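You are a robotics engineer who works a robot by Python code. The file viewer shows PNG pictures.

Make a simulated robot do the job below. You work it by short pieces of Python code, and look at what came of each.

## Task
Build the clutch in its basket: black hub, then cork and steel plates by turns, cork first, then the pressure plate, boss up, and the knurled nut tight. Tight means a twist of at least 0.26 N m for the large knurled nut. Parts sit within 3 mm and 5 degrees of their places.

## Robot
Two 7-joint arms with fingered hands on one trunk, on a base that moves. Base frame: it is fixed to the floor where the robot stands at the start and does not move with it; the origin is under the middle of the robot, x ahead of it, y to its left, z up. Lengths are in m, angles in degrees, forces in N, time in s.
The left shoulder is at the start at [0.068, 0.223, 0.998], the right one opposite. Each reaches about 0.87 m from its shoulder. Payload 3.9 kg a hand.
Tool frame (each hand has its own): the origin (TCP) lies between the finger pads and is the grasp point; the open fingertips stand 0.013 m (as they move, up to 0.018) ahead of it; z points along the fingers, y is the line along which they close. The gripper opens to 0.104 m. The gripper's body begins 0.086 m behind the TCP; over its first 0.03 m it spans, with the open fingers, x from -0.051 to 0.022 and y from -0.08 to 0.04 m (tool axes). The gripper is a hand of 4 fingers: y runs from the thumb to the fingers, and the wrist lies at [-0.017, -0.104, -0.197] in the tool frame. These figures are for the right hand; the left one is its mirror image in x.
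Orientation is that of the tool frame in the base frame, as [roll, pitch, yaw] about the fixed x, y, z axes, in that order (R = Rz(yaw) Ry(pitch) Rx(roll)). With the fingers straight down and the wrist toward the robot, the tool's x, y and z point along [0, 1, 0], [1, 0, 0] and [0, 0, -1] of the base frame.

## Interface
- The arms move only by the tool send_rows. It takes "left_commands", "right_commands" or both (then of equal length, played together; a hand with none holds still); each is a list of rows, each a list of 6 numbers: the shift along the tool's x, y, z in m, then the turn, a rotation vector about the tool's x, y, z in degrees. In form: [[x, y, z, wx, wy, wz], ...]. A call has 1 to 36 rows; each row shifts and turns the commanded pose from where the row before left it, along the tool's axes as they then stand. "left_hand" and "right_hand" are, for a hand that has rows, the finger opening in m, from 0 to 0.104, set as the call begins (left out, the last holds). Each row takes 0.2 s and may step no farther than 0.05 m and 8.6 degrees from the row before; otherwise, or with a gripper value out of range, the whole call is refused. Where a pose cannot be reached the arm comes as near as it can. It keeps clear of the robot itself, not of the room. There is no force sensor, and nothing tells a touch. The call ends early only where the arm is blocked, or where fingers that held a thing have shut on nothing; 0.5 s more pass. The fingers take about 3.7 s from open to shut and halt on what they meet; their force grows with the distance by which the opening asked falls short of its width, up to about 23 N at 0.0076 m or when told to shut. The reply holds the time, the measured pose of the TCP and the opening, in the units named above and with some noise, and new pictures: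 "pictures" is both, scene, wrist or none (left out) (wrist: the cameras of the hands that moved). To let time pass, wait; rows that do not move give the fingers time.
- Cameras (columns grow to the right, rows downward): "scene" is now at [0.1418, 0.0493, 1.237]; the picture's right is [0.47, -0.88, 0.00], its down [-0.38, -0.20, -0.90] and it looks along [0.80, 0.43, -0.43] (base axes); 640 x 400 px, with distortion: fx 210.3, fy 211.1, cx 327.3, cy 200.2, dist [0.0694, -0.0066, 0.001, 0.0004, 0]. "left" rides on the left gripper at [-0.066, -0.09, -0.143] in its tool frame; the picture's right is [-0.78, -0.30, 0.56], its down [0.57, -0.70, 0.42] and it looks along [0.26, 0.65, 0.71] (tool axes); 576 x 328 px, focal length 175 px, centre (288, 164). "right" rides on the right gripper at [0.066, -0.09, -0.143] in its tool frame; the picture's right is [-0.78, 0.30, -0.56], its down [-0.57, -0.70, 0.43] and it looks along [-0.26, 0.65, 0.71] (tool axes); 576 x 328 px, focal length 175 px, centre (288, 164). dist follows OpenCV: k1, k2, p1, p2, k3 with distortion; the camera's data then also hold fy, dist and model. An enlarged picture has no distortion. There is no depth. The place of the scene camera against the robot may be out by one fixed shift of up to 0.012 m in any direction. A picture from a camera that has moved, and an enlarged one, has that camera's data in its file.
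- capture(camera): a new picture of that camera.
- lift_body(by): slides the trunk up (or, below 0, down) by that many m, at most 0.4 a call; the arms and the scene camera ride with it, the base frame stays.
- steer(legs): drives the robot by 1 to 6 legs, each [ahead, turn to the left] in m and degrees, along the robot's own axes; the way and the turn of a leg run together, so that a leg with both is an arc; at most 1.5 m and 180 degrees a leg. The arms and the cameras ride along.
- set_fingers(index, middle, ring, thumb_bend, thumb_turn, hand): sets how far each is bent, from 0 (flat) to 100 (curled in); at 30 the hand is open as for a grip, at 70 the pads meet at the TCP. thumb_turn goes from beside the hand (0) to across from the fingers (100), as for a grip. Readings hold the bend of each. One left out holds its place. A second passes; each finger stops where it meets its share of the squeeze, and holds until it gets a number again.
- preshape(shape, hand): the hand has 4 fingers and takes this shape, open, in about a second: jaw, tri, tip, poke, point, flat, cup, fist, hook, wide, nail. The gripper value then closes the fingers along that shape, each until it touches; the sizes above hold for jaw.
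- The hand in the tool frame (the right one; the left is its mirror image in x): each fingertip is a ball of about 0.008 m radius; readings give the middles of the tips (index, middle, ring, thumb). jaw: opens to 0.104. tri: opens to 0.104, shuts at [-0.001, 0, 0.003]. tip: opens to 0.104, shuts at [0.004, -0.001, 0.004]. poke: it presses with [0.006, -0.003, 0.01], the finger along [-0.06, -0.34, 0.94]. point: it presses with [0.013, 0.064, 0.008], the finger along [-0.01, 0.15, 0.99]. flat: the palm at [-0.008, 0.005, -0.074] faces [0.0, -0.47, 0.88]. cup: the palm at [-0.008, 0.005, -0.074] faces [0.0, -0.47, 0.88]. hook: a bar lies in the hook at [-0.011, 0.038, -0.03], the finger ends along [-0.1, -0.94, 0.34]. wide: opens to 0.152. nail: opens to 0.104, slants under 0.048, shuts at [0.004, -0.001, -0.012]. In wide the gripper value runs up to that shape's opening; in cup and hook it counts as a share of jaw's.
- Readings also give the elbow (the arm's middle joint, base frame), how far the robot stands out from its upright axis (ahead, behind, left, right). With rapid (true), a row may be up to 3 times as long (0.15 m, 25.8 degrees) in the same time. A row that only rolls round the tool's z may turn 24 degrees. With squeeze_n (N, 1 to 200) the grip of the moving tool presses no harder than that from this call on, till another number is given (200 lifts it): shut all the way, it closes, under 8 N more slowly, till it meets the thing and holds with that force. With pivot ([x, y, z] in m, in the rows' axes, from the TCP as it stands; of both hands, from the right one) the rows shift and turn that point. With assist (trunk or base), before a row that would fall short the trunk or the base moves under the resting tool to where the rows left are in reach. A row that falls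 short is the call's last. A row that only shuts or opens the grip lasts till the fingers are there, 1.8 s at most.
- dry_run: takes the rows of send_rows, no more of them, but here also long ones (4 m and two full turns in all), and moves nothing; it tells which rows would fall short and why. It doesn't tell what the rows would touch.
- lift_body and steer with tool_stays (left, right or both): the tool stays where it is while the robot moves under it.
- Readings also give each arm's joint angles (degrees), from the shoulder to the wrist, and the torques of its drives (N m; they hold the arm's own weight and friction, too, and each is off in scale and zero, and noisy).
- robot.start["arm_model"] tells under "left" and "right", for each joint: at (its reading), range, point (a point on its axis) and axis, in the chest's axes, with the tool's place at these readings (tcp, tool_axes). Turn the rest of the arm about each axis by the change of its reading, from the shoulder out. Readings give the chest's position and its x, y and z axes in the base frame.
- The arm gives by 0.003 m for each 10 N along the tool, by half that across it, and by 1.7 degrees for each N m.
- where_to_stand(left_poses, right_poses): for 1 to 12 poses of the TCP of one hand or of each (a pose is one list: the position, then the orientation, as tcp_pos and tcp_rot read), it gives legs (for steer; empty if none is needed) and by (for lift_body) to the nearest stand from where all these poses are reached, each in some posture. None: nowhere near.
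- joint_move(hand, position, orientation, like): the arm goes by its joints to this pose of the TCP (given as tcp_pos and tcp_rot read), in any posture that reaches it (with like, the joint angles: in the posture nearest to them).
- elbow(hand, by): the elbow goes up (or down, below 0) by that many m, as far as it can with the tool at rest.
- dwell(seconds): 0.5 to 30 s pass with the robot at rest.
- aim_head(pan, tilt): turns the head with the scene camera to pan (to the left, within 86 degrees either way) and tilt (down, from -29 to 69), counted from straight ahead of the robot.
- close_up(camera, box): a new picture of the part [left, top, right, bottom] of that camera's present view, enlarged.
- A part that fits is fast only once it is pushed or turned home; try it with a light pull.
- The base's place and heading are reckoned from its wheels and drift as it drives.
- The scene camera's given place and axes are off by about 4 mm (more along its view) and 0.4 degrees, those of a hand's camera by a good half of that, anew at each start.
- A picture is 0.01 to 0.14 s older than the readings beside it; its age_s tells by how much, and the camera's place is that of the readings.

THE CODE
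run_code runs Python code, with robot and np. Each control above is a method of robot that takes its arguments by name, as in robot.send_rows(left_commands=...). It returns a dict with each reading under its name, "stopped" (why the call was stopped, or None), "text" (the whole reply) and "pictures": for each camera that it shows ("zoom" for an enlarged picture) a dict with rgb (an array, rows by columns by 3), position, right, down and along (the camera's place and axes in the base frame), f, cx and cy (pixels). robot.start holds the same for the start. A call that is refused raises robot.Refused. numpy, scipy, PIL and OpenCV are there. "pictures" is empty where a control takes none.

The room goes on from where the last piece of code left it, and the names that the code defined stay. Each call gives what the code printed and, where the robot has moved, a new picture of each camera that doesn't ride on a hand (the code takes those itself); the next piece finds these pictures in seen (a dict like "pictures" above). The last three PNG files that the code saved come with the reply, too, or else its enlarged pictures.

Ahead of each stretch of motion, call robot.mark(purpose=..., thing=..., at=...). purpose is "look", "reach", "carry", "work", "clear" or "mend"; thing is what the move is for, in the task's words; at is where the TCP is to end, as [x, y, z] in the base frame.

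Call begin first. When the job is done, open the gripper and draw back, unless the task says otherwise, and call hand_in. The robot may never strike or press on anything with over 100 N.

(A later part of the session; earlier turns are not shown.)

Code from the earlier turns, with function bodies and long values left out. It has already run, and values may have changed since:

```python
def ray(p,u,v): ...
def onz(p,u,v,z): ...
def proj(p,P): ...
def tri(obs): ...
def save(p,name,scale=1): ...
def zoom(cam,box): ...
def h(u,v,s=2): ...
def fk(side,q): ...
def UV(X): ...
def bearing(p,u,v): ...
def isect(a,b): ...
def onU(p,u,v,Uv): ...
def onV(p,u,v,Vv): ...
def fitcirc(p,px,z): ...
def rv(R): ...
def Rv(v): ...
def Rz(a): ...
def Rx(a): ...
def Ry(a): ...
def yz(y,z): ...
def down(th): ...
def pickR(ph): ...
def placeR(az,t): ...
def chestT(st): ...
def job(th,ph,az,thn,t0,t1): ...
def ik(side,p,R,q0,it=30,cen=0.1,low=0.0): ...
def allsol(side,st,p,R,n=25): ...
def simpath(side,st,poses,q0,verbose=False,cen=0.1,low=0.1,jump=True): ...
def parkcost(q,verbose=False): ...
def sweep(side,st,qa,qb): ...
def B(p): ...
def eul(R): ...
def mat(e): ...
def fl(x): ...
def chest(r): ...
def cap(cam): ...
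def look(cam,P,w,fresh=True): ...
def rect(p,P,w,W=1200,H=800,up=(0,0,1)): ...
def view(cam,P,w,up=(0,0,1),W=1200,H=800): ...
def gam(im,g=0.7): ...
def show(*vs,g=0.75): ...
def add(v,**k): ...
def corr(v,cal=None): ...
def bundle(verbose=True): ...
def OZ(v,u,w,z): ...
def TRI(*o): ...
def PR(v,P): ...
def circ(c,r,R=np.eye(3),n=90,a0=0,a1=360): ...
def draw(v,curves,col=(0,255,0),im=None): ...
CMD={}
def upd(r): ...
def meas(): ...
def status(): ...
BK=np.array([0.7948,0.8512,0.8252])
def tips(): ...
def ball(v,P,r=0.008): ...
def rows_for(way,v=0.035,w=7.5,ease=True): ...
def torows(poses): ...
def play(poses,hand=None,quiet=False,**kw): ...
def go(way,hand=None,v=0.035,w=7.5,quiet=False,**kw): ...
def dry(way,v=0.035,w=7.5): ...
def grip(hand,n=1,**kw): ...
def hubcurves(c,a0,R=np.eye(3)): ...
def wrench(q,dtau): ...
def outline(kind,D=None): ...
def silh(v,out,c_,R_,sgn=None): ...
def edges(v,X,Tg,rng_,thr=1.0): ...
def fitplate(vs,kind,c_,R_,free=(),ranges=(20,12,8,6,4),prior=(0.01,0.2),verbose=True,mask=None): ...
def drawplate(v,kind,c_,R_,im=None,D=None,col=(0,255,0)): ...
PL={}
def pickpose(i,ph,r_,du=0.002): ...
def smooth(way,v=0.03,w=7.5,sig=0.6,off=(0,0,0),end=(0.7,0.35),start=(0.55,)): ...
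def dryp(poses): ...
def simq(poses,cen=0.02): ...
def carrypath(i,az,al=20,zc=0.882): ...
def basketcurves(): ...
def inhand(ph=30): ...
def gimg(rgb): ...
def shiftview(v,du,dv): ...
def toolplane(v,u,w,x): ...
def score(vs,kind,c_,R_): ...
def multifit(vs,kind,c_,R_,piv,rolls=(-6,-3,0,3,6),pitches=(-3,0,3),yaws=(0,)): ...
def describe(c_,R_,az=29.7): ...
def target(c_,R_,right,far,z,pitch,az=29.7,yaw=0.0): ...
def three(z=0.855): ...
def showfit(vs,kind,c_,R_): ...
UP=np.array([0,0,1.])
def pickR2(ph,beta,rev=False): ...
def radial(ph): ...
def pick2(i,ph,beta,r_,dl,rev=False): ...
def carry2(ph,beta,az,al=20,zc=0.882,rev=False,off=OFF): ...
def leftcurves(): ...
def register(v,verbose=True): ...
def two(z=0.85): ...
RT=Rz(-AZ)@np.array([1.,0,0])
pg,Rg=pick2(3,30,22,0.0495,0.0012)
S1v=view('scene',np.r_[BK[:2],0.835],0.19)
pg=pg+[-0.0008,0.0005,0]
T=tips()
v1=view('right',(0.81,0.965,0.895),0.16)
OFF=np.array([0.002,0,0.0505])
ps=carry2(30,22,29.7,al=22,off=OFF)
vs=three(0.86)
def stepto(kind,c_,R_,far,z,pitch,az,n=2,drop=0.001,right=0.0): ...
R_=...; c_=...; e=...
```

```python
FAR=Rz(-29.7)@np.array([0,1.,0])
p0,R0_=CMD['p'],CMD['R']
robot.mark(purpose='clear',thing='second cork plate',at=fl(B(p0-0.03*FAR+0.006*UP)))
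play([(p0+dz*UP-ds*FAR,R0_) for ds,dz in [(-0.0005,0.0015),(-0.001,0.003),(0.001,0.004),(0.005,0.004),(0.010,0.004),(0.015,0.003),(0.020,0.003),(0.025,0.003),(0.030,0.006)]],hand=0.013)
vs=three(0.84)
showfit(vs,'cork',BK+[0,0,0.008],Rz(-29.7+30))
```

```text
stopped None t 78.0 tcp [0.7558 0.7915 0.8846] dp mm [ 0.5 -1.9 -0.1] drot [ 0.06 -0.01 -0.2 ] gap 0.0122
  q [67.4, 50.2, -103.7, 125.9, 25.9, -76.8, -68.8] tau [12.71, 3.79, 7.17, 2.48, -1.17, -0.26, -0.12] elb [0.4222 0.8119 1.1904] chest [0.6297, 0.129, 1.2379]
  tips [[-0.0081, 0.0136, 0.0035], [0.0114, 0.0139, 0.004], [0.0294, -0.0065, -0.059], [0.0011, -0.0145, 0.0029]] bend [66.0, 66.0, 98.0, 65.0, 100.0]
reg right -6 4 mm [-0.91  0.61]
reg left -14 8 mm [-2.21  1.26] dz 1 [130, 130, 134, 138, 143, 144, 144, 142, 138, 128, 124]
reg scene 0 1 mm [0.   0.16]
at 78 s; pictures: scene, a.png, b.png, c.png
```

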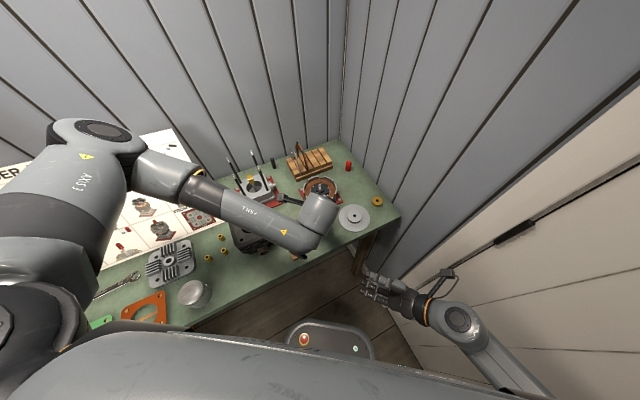

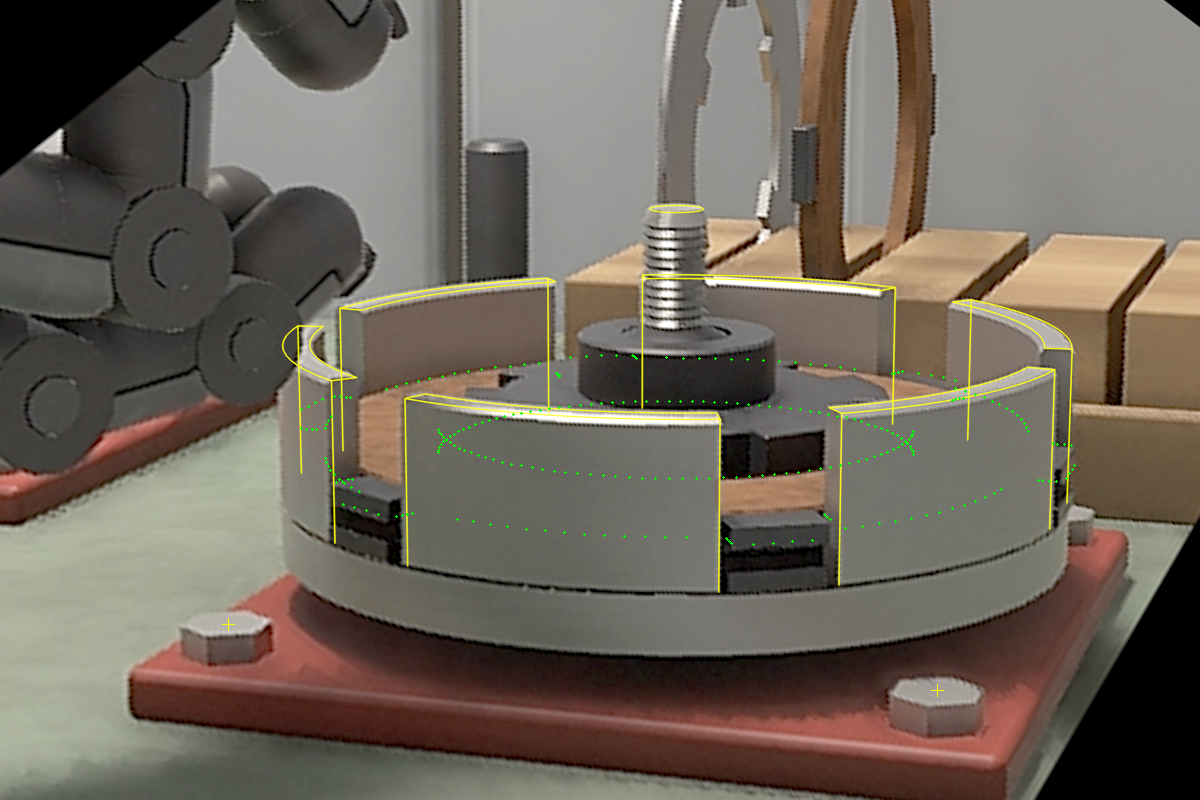

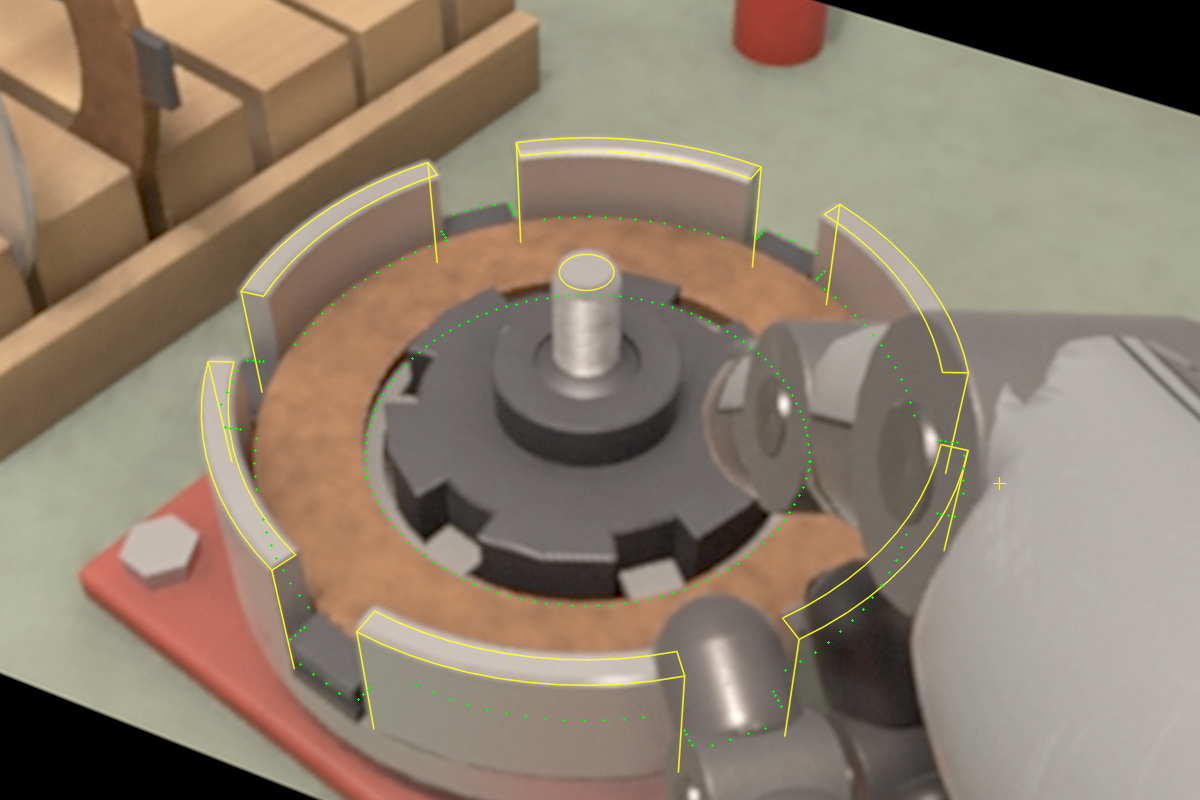

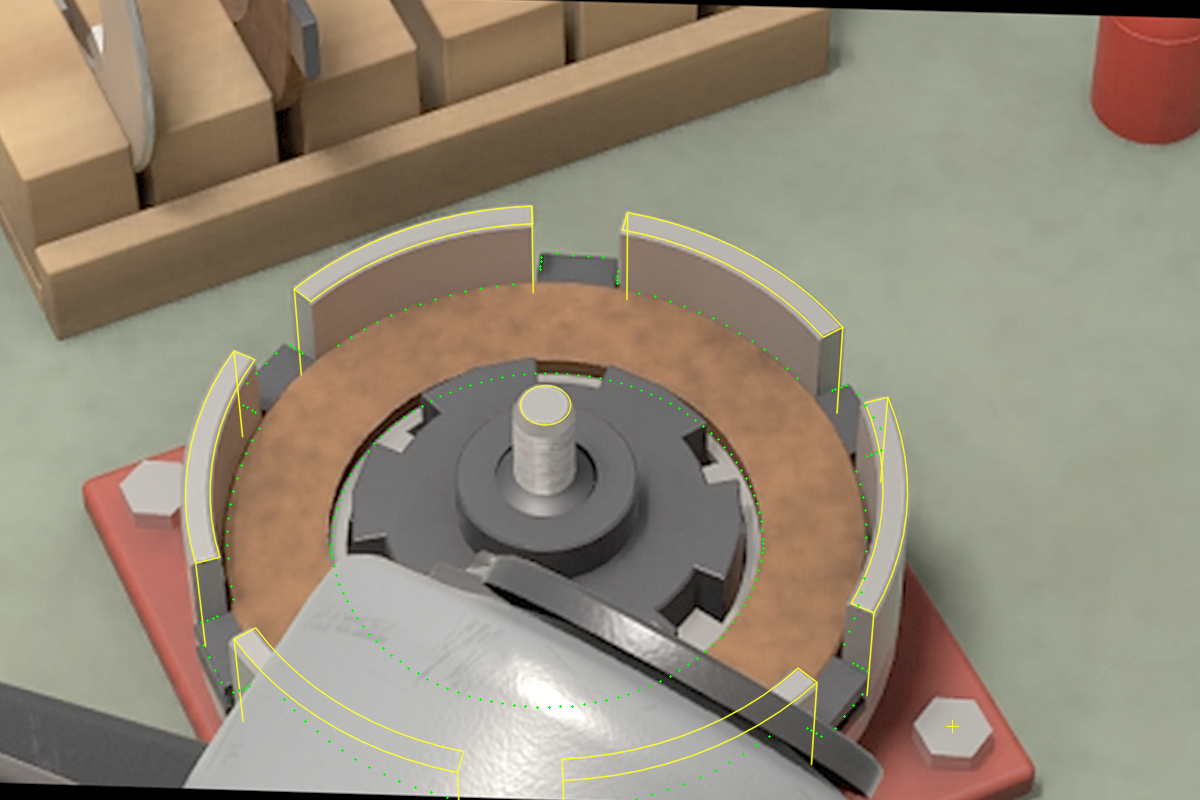

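```python
pg,Rg=pick2(1,60,18,0.0485,0.0015,rev=True)
p0,R0_=CMD['p'],CMD['R'];w=rv(Rg@R0_.T)
ps=smooth([(p0+[0.001,0.01,0.03],Rv(0.15*w)@R0_),(pg+radial(60)*0.055+[0,0,0.004],Rg),(pg+radial(60)*0.02,Rg)],v=0.025)
dryp(ps);print(simq(ps)[::3])
keep=dict(CMD);CMD.update(p=pg,R=Rg);ps2=carry2(60,18,31.7,al=22,rev=True,off=OFF);CMD.update(keep);dryp(ps[1::2]+[(pg,Rg)]+ps2);print(simq(ps+[(pg,Rg)]+ps2)[len(ps)::2])
```

```text
13 every row is in reach
[[  69.     50.   -103.    126.     30.    -79.    -72.      0.      0.43    0.81    1.2 ]
 [  78.     45.   -105.    121.     43.    -88.    -89.      0.      0.47    0.81    1.22]
 [  82.     39.   -110.    112.     49.    -95.   -104.      0.      0.5     0.81    1.23]
 [  86.     33.   -117.    103.     51.    -99.   -120.      0.      0.53    0.8     1.24]
 [  84.     30.   -121.     94.     49.    -95.   -126.      0.      0.54    0.79    1.23]]
27 every row is in reach
[[  83.     29.   -122.     90.     48.    -92.   -127.      0.      0.54    0.79    1.22]
 [  82.     23.   -118.     79.     59.   -101.   -132.      0.      0.57    0.77    1.2 ]
 [  84.     20.   -116.     77.     65.   -107.   -133.      0.      0.58    0.77    1.21]
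 [  87.     23.   -114.     86.     68.   -111.   -129.      0.      0.58    0.77    1.23]
 [  90.     25.   -110.     95.     72.   -115.   -122.      0.      0.58    0.77    1.25]
 [  91.     30.   -106.    104.     73.   -109.   -111.      0.      0.56    0.79    1.27]
 [  91.     36.   -103.    113.     71.   -102.   -101.      0.      0.53    0.8     1.27]
 [  88.     42.   -102.    120.     64.    -94.    -92.      0.      0.5     0.81    1.27]
 [  84.     48.   -102.    125.     54.    -84.    -83.      0.      0.47    0.82    1.26]
 [  78.     53.   -104.    127.     39.    -74.    -73.      0.      0.43    0.82    1.24]
 [  73.     53.   -105.    126.     29.    -69.    -68.      0.      0.42    0.82    1.22]]
at 78 s; pictures: scene
```

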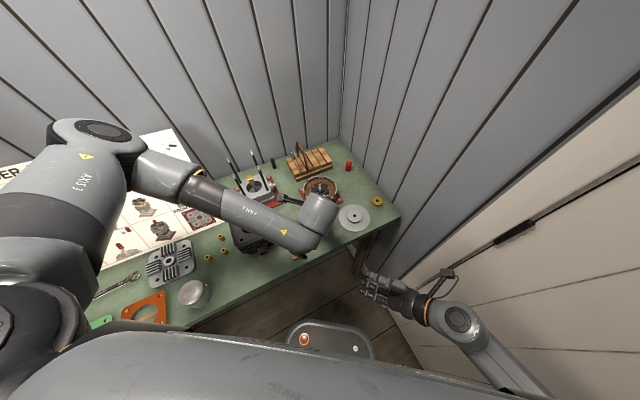

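```python
robot.mark(purpose='reach',thing='second steel plate',at=fl(B(pg)))
play(ps)
T=tips();print(T)
v1=view('right',(0.765,0.95,0.885),0.18);v2=view('left',(0.765,0.96,0.885),0.16)
show(*[drawplate(v,'steel',*PL[1],im=draw(v,[ball(v,t) for t in T])) for v in (v1,v2)],g=0.6)
```

```text
stopped None t 81.0 tcp [0.7618 0.9425 0.8948] dp mm [ 0.5 -1.2 -0.3] drot [ 0.  -0.   0.2] gap 0.0135
  q [84.0, 29.8, -120.7, 93.7, 48.5, -95.5, -125.7] tau [15.88, 4.92, 5.69, -1.04, -1.13, -0.79, -0.08] elb [0.5418 0.7939 1.2248] chest [0.6299, 0.129, 1.2379]
  tips [[-0.0089, 0.0144, 0.0041], [0.0106, 0.0153, 0.0039], [0.0302, -0.0069, -0.054], [0.0011, -0.0145, 0.0029]] bend [65.0, 65.0, 95.0, 65.0, 100.0]
[[0.7493 0.9541 0.8983]
 [0.7484 0.9444 0.8814]
 [0.7519 0.881  0.8954]
 [0.7765 0.9405 0.8947]]
at 81 s; pictures: scene, a.png, b.png
```

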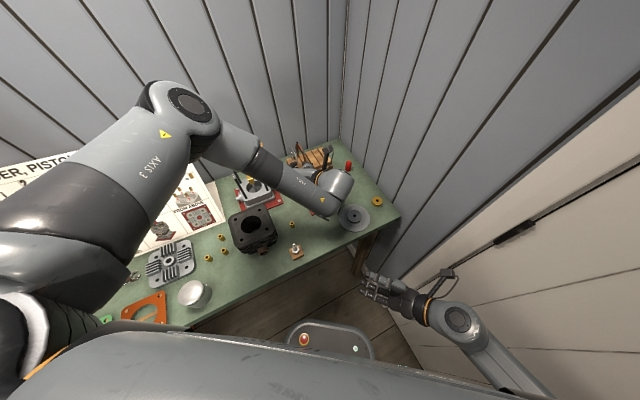

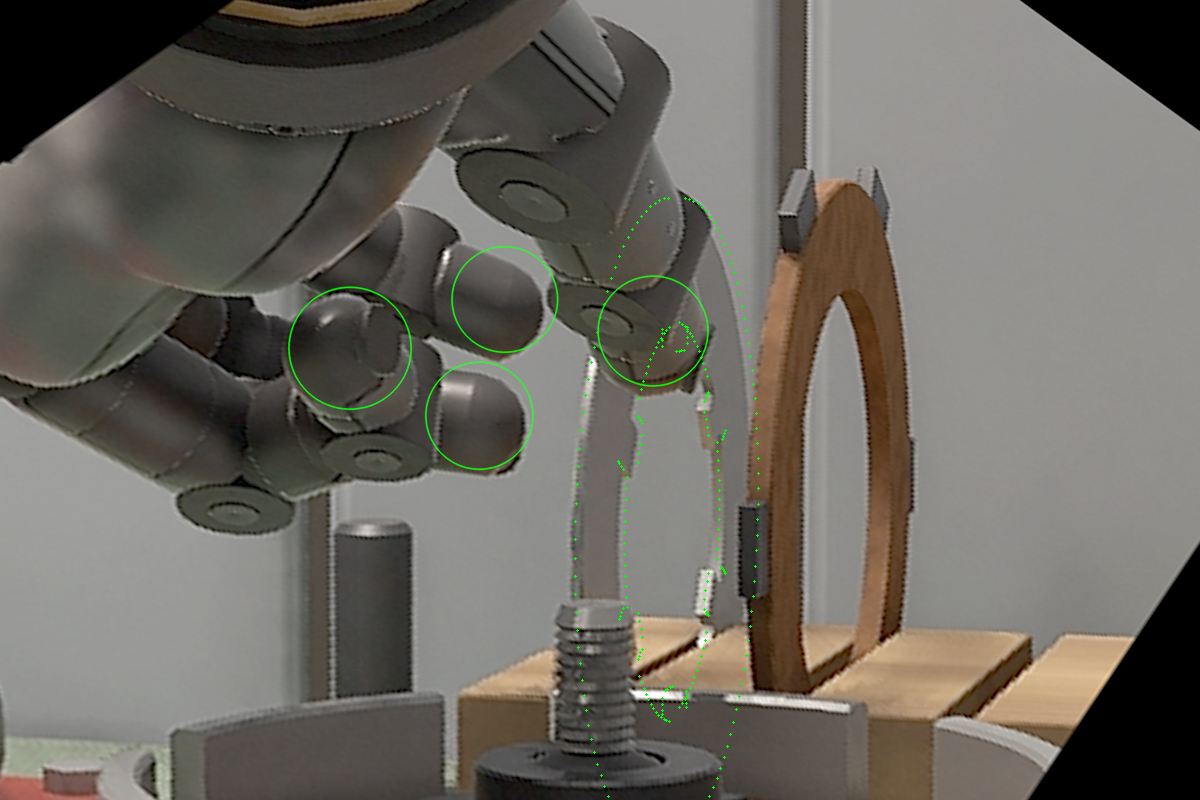

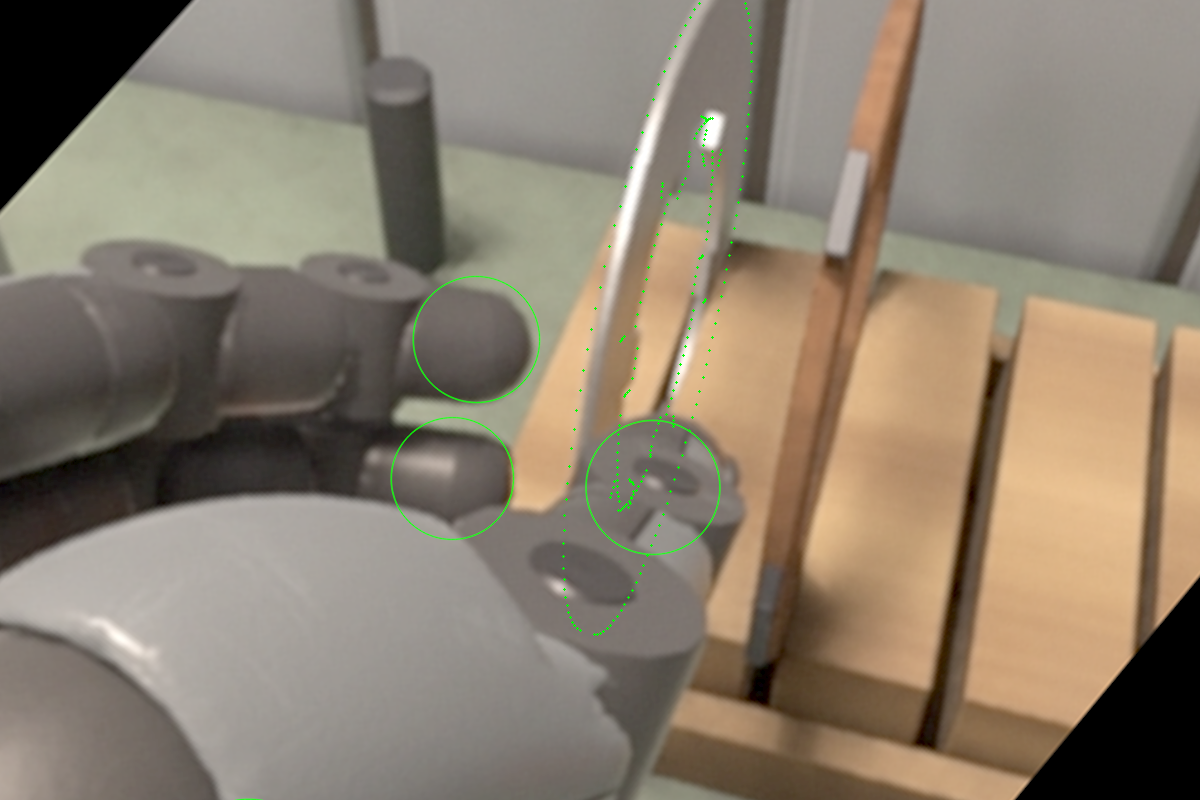

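```python
go([(pg,Rg)],v=0.011,quiet=True)
grip(0.0,squeeze_n=20)
T=tips();print(T,np.linalg.norm((T-PL[1][0])[:,1:],axis=1))
v2=view('left',(0.765,0.975,0.88),0.17)
show(drawplate(v2,'steel',*PL[1],im=draw(v2,[ball(v2,t) for t in T])),g=0.6)
OFF=np.array([0.0035,0.002,0.0495])
p0=CMD['p'];d=radial(22);pre=[(p0+d*0.02*(k/3)**1.7,pickR2(60,18-5.3*k,True)) for k in (1,2,3)]
keep=dict(CMD);CMD.update(p=pre[-1][0],R=pre[-1][1]);Ra=CMD['R'];c0=p0+Ra@OFF;Rb=placeR(31.7,22);Rm=Rz(-8)@pickR2(62,2,True);w=rv(Rb@Rm.T)
ps=pre+smooth([(c0+d*0.048,Ra),(np.array([0.757,0.922,0.935]),Rm),(np.array([0.775,0.868,0.938]),Rv(w*0.45)@Rm),(np.r_[BK[:2],0.915],Rv(w*0.9)@Rm),(np.r_[BK[:2],0.880]+0.003*FAR,Rb)],off=OFF,v=0.025,start=(0.6,0.8))
CMD.update(keep);dryp(ps);print(simq(ps)[::3])
```

```text
stopped None t 83.5 tcp [0.7596 0.9604 0.8844] dp mm [-1.7 -0.6 -0.7] drot [ 0.1  -0.05  0.41] gap 0.0002
  q [82.9, 29.3, -121.5, 89.6, 47.9, -92.8, -127.3] tau [16.88, 4.18, 6.12, -1.61, -1.2, -0.75, -0.13] elb [0.547 0.789 1.217] chest [0.6297, 0.1291, 1.2379]
  tips [[-0.0075, 0.007, 0.0039], [0.0105, 0.007, 0.0035], [0.0301, -0.0067, -0.059], [0.0002, -0.0065, 0.0019]] bend [70.0, 70.0, 99.0, 70.0, 100.0]
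[[0.754  0.9692 0.888 ]
 [0.754  0.9599 0.8726]
 [0.7482 0.8949 0.8873]
 [0.7663 0.9602 0.8843]] [0.0435 0.0443 0.111  0.0488]
20 every row is in reach
[[  82.     26.   -120.     85.     53.    -96.   -130.      0.      0.55    0.78    1.21]
 [  84.     22.   -116.     80.     63.   -106.   -132.      0.      0.58    0.77    1.21]
 [  90.     27.   -116.     99.     63.   -111.   -125.      0.      0.56    0.78    1.25]
 [  90.     34.   -109.    112.     63.   -106.   -110.      0.      0.54    0.8     1.27]
 [  88.     41.   -105.    120.     60.    -97.    -96.      0.      0.5     0.81    1.27]
 [  83.     49.   -103.    126.     49.    -84.    -84.      0.      0.46    0.82    1.25]
 [  73.     54.   -104.    126.     32.    -71.    -71.      0.      0.42    0.82    1.22]]
at 84 s; pictures: scene, a.png
```

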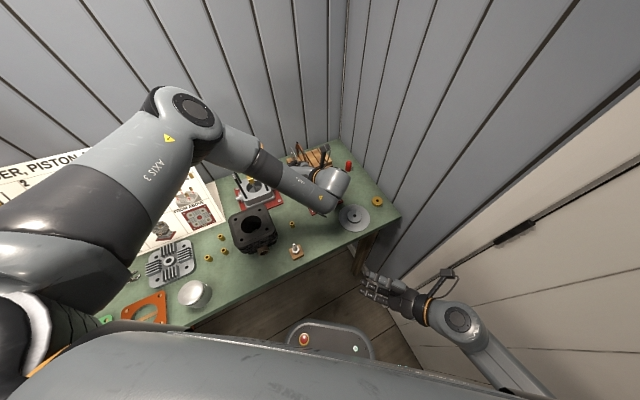

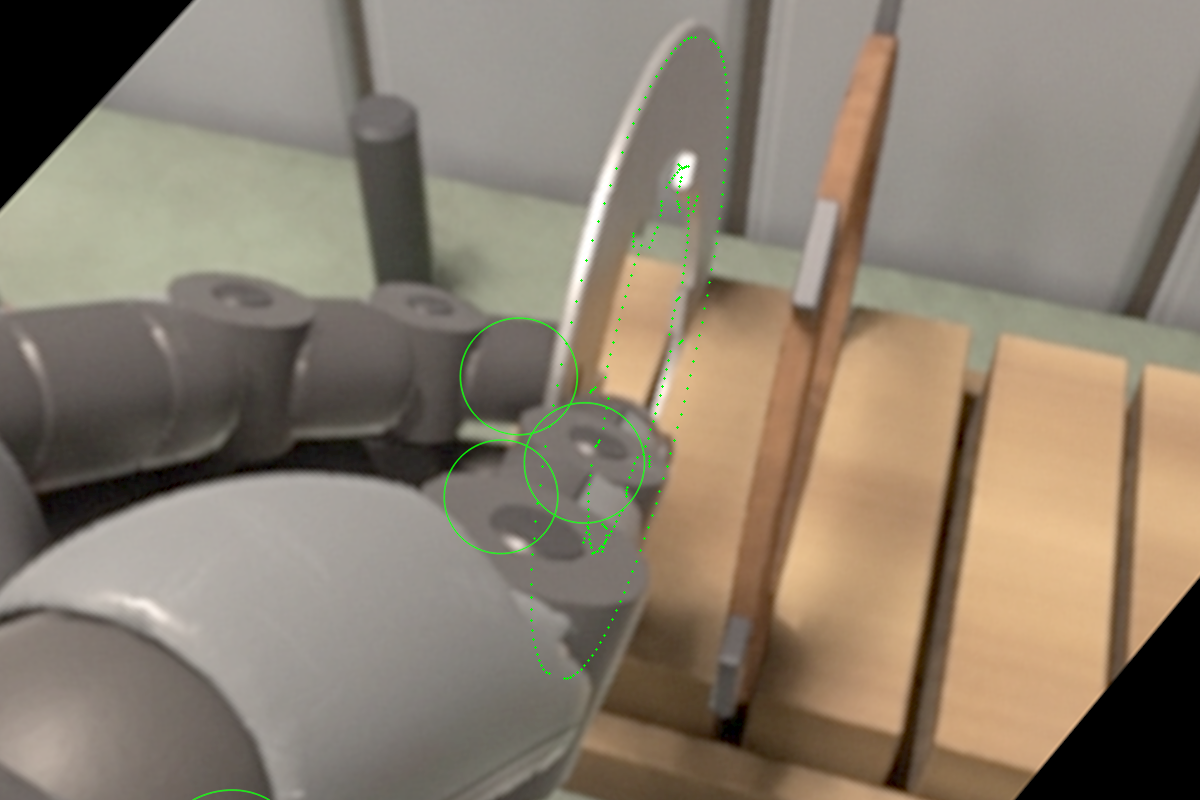

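```python
robot.mark(purpose='carry',thing='second steel plate',at=fl(B(np.r_[BK[:2],0.857]-placeR(31.7,23)@OFF)))
play(ps)
vs=three(0.86)
c_,R_=multifit(vs,'steel',*inhand(),meas()[0],rolls=(-4,-2,0,2),pitches=(-4,-2,0,2));describe(c_,R_,31.7)
print('in tool',CMD['R'].T@(c_-CMD['p']));showfit(vs,'steel',c_,R_)
register(S1v)
P=np.array([OZ(S1v,u,v,BK[2]+0.0143) for u,v in [(565,269),(641,277),(741,341),(775,400),(760,501),(711,553),(588,596),(508,585),(404,518),(373,458),(394,358),(447,307)]]);d=P-P.mean(0)
print('hub',Rz(31.7)@(P.mean(0)-BK),np.mean(np.degrees(np.arctan2(d[:,0],d[:,1]))%60))
```

```text
stopped None t 88.0 tcp [0.7713 0.8184 0.8983] dp mm [ 1.7 -0.5 -2.1] drot [ 0.03 -0.14 -0.1 ] gap 0.0002
  q [78.5, 53.0, -110.5, 125.4, 30.1, -65.9, -65.1] tau [13.38, 4.36, 7.38, 1.26, -1.44, -0.23, -0.13] elb [0.4319 0.8215 1.2376] chest [0.6286, 0.1287, 1.2361]
  tips [[-0.0072, 0.0082, 0.0037], [0.0105, 0.007, 0.0035], [0.0299, -0.0041, -0.065], [-0.0003, -0.005, 0.0025]] bend [70.0, 70.0, 100.0, 72.0, 100.0]
reg right -6 3 mm [-0.92  0.46]
reg left -7 -4 mm [-1.18 -0.68] dz -1 [100, 104, 107, 109, 109, 108, 104, 97, 91, 86, 83]
reg scene -1 2 mm [-0.17  0.34]
[501, 501, 492, 490, 460, 339, 304, 297]
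right -2.0 far 2.9 up 54.8 mm; pitch 22.3 roll(right down) -4.0 yaw(cw) 0.8
in tool [0.0016 0.0028 0.0497]
reg scene 0 1 mm [0.   0.16]
hub [-0.      0.0007  0.0143] 31.768939374561445
at 88 s; pictures: scene, a.png, b.png, c.png
```

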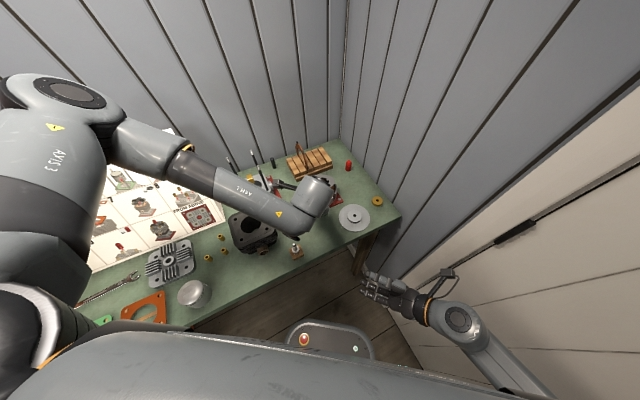

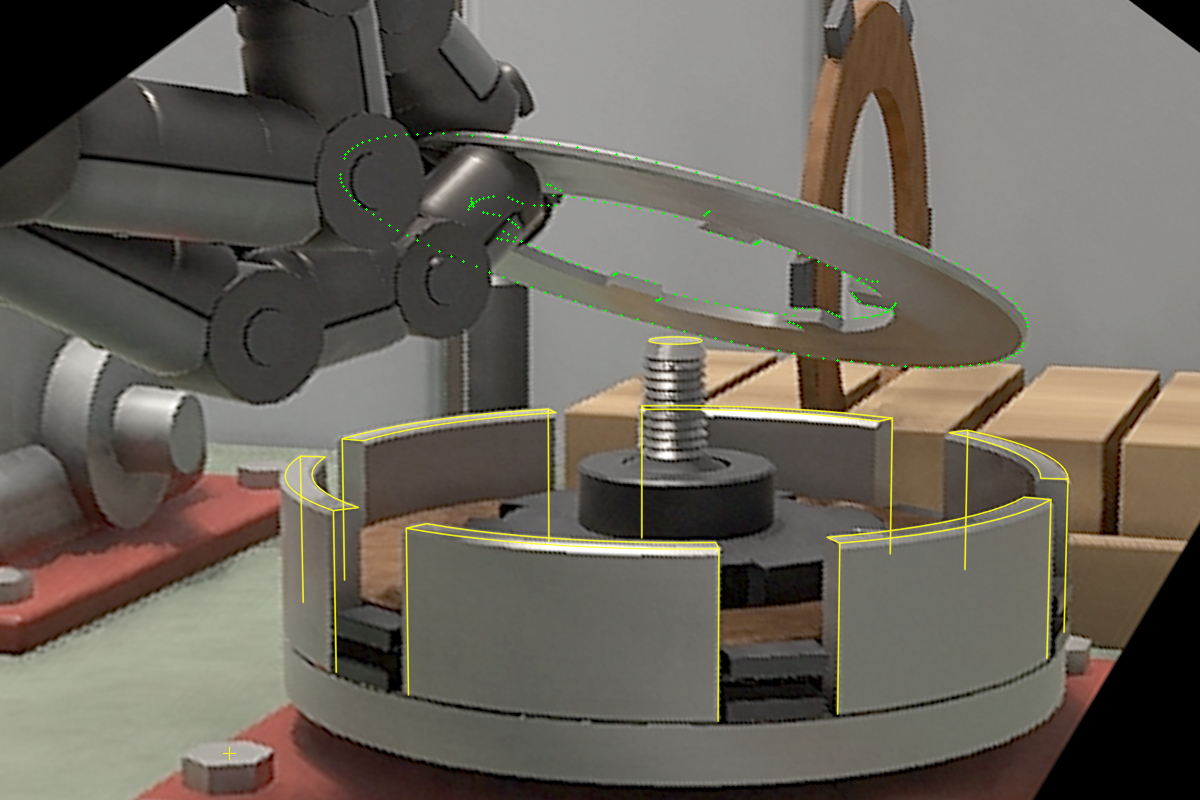

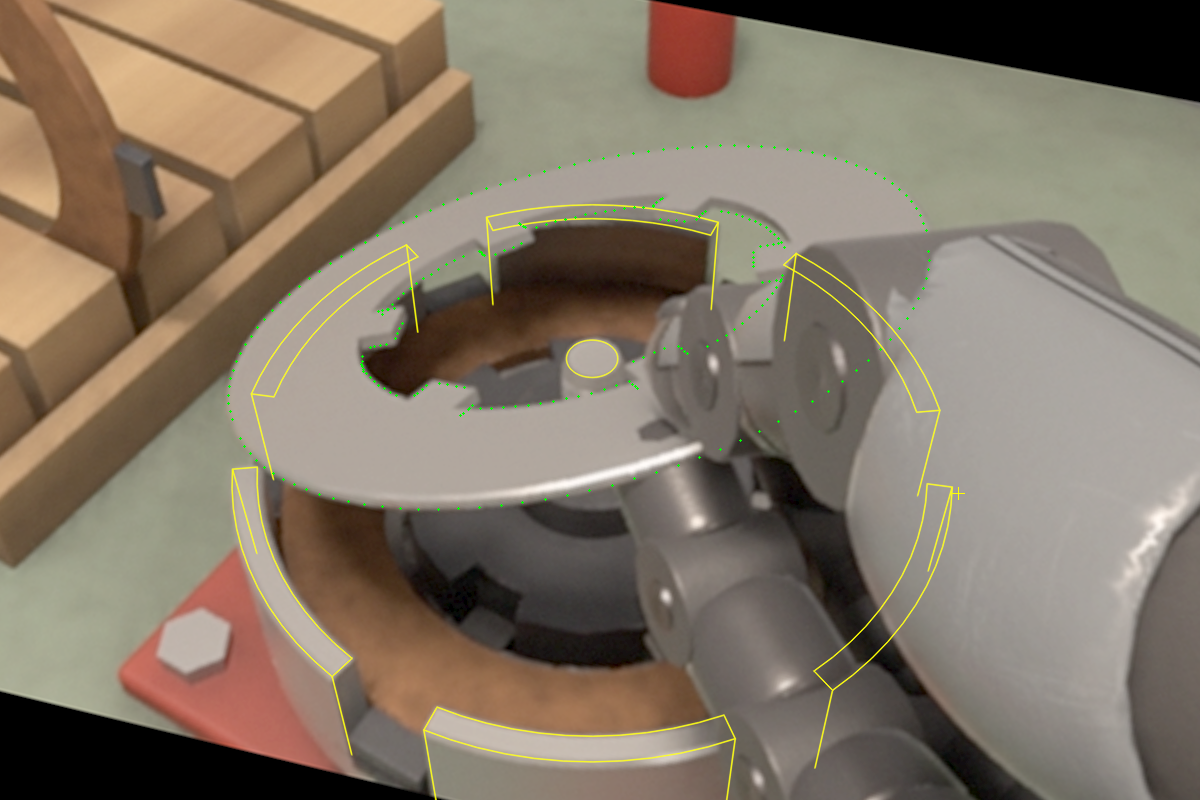

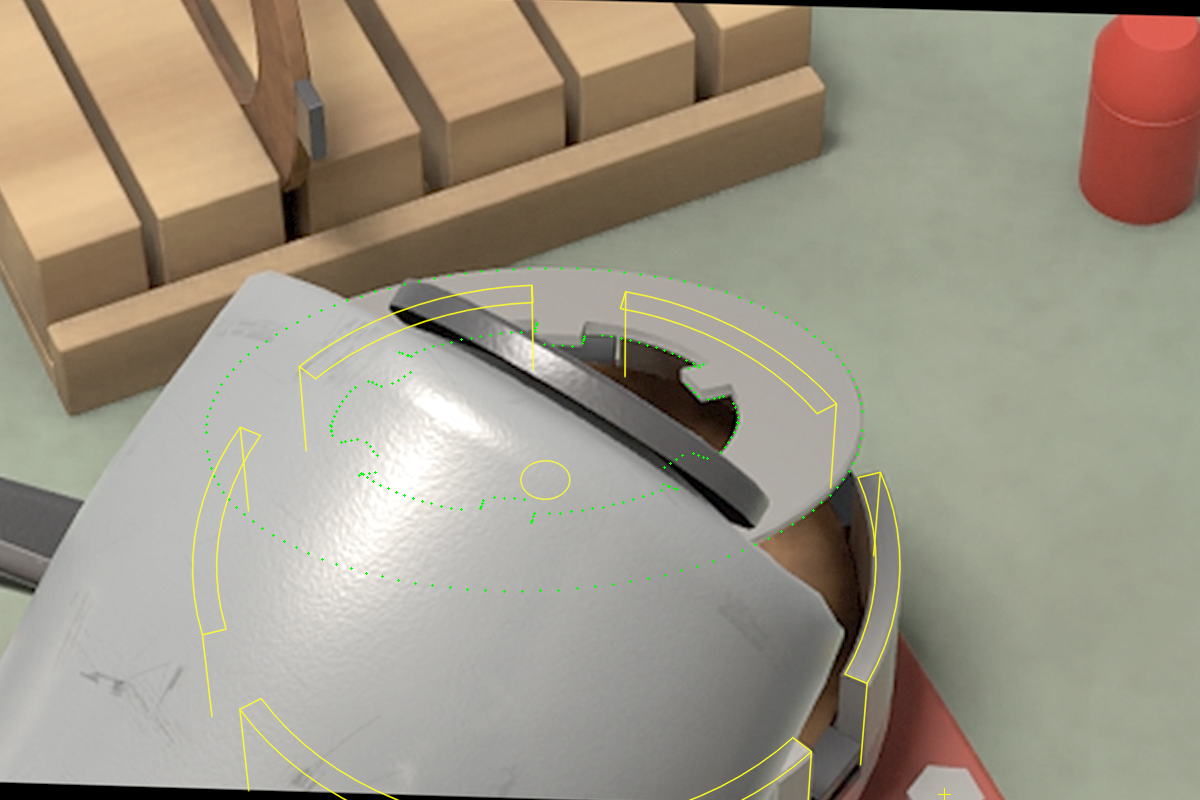

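```python
AZ=31.7;FAR=Rz(-AZ)@np.array([0,1.,0])
def pitch_of(R_): return np.degrees(np.arctan2(R_[:,2]@FAR,R_[2,2]))
c_,R_,e=stepto('steel',c_,R_,0.0042,0.8615,24,AZ,n=3,drop=0.003)
if e<0.003:
    al=pitch_of(R_);a_=np.radians(al)
    c_,R_,e=stepto('steel',c_,R_,0.0528-0.053*np.cos(a_),0.8346+0.053*np.sin(a_)+0.0009,al,AZ,n=1,drop=0.0015)
status();print('far edge',(c_-BK)@FAR+0.053*np.cos(np.radians(pitch_of(R_))));print(Rz(AZ)@(tips()-BK).T,CMD['R'].T@(c_-CMD['p']))
```

```text
reg right -6 3 mm [-0.92  0.46]
reg left -8 -7 mm [-1.27 -1.11] dz -1 [112, 114, 114, 114, 115, 113, 113, 108, 101, 94, 88]
[374, 373, 373, 373, 372, 372, 372, 371]
right 0.9 far 3.7 up 37.1 mm; pitch 24.5 roll(right down) 0.2 yaw(cw) 0.0
reg right -6 3 mm [-0.92  0.46]
reg left -5 2 mm [-0.79  0.32] dz 0 [109, 110, 111, 112, 112, 116, 115, 114, 108, 100, 92]
[363, 362, 361, 361, 360, 360, 359, 357]
right -0.0 far 4.5 up 33.3 mm; pitch 25.2 roll(right down) 0.2 yaw(cw) -0.6
stopped None t 89.9 tcp [0.7743 0.8198 0.8799] dp mm [ 1.5 -0.5 -0.2] drot [0.16 0.31 0.17] gap 0.0002
  q [78.5, 48.5, -111.1, 121.1, 34.0, -67.5, -67.6] tau [14.1, 4.51, 7.83, 1.2, -1.42, -0.31, -0.16] elb [0.4527 0.8161 1.2301] chest [0.6285, 0.1285, 1.236]
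  tips [[-0.0072, 0.0082, 0.0037], [0.0113, 0.0064, 0.0036], [0.0299, -0.0041, -0.065], [-0.0006, -0.0059, 0.0022]] bend [70.0, 70.0, 100.0, 71.0, 100.0]
far edge 0.052456063823130936
[[-0.0079  0.0106  0.0311 -0.0003]
 [-0.0388 -0.0383 -0.0971 -0.0345]
 [ 0.047   0.0474  0.0833  0.06  ]] [0.0024 0.0027 0.0491]
at 90 s; pictures: scene, a.png, b.png
```

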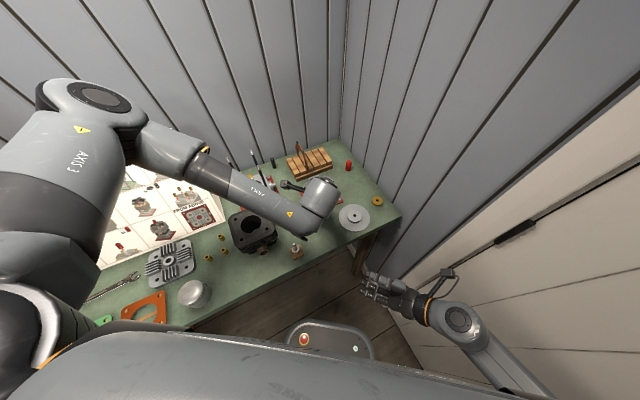

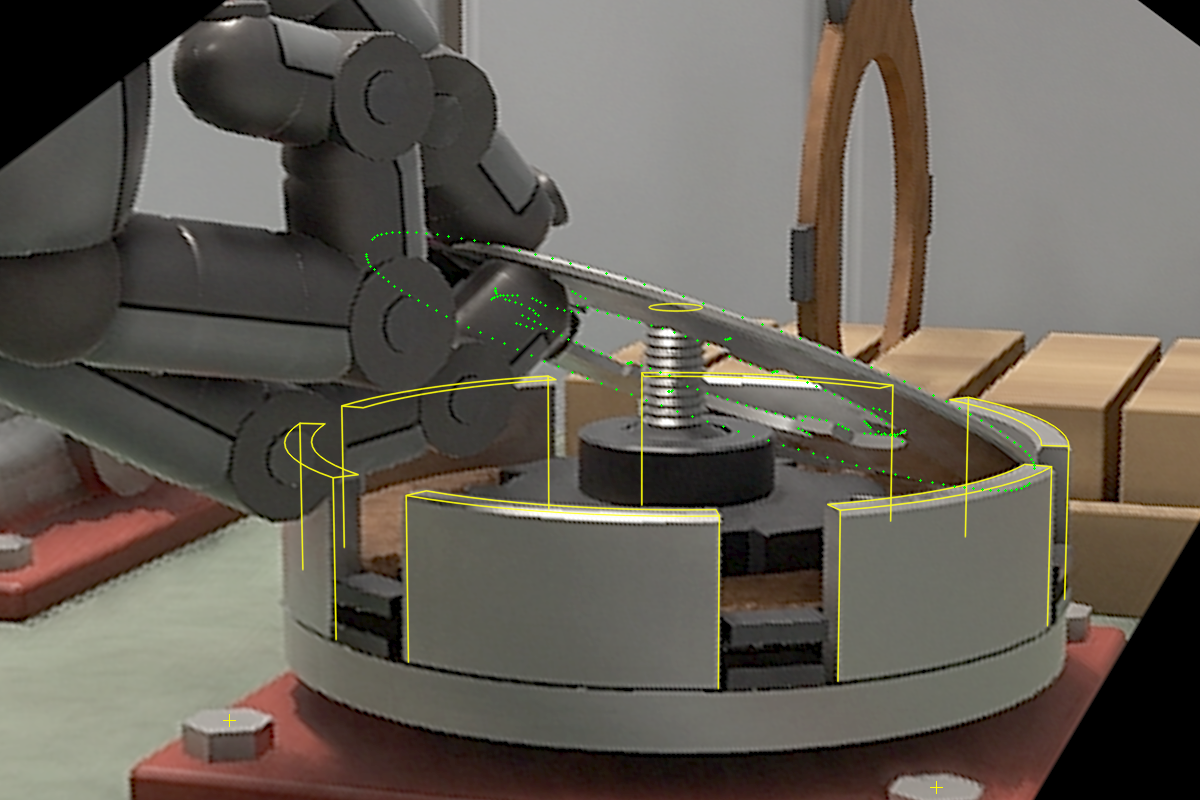

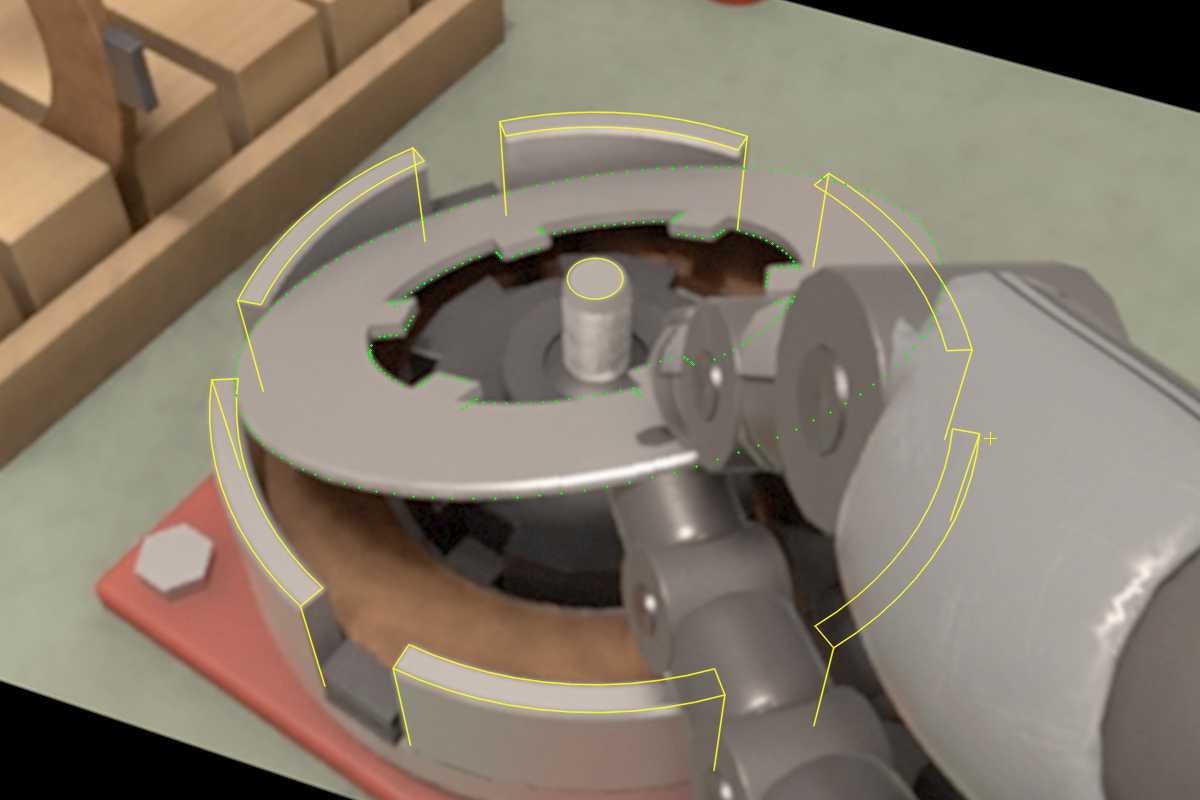

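```python
p0,R0_=CMD['p'],CMD['R']
robot.mark(purpose='clear',thing='second steel plate',at=fl(B(p0-0.027*FAR+0.005*UP)))
play([(p0+dz*UP-ds*FAR,R0_) for ds,dz in [(-0.0005,0.0008),(-0.001,0.0016),(0.0,0.002),(0.003,0.002),(0.005,0.002)]],hand=0.013)
vs=two();c2,R2=multifit(vs,'steel',c_,R_,c_+0.048*FAR-0.0235*UP,rolls=(-2,0,2),pitches=(1.5,3,4.5));describe(c2,R2,AZ);showfit(vs,'steel',c2,R2)
fe=(c2-BK)@FAR+0.053*np.cos(np.radians(pitch_of(R2)));print('far edge',fe)
if abs((c2-BK)@RT)<0.0007 and 0.0518<fe<0.0537:
    play([(p0+dz*UP-ds*FAR,R0_) for ds,dz in [(0.009,0.002),(0.014,0.002),(0.020,0.002),(0.027,0.005)]])
    vs=three(0.84)
    showfit(vs,'steel',BK+[0,0,0.011],Rz(-AZ+30))
```

```text
stopped None t 92.1 tcp [0.7706 0.8156 0.8824] dp mm [ 0.5 -0.4  0.3] drot [0.16 0.31 0.17] gap 0.0151
  q [78.5, 48.9, -111.2, 122.3, 33.5, -68.2, -67.2] tau [14.27, 5.05, 7.59, 1.52, -1.24, -0.39, -0.07] elb [0.4495 0.8157 1.2333] chest [0.6287, 0.1285, 1.236]
  tips [[-0.0083, 0.0148, 0.004], [0.011, 0.0156, 0.0043], [0.0302, -0.0066, -0.0539], [0.0, -0.0146, 0.0022]] bend [65.0, 65.0, 95.0, 64.0, 100.0]
reg right -6 4 mm [-0.92  0.61]
reg left -11 1 mm [-1.75  0.16] dz -1 [118, 120, 124, 125, 127, 125, 122, 115, 107, 98, 91]
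[349, 344, 344, 342, 333, 303, 280, 278]
right 0.0 far 3.4 up 30.4 mm; pitch 22.7 roll(right down) 1.3 yaw(cw) -0.7
far edge 0.05234715288588153
stopped None t 93.3 tcp [0.7586 0.7962 0.8834] dp mm [ 0.  -1.1 -1.7] drot [0.16 0.31 0.07] gap 0.0148
  q [78.0, 49.5, -111.8, 126.0, 31.7, -70.8, -64.9] tau [12.67, 3.65, 7.12, 1.56, -1.09, -0.26, -0.14] elb [0.4474 0.8153 1.2281] chest [0.6287, 0.1284, 1.2361]
  tips [[-0.0085, 0.014, 0.0044], [0.011, 0.0156, 0.0043], [0.0302, -0.0066, -0.0539], [0.0, -0.0146, 0.0022]] bend [65.0, 65.0, 95.0, 64.0, 100.0]
reg right -6 3 mm [-0.91  0.46]
reg left -7 0 mm [-1.11  0.  ] dz -1 [119, 122, 129, 134, 138, 136, 134, 128, 126, 120, 114]
reg scene 0 0 mm [0. 0.]
at 93 s; pictures: scene, a.png, b.png, c.png
```

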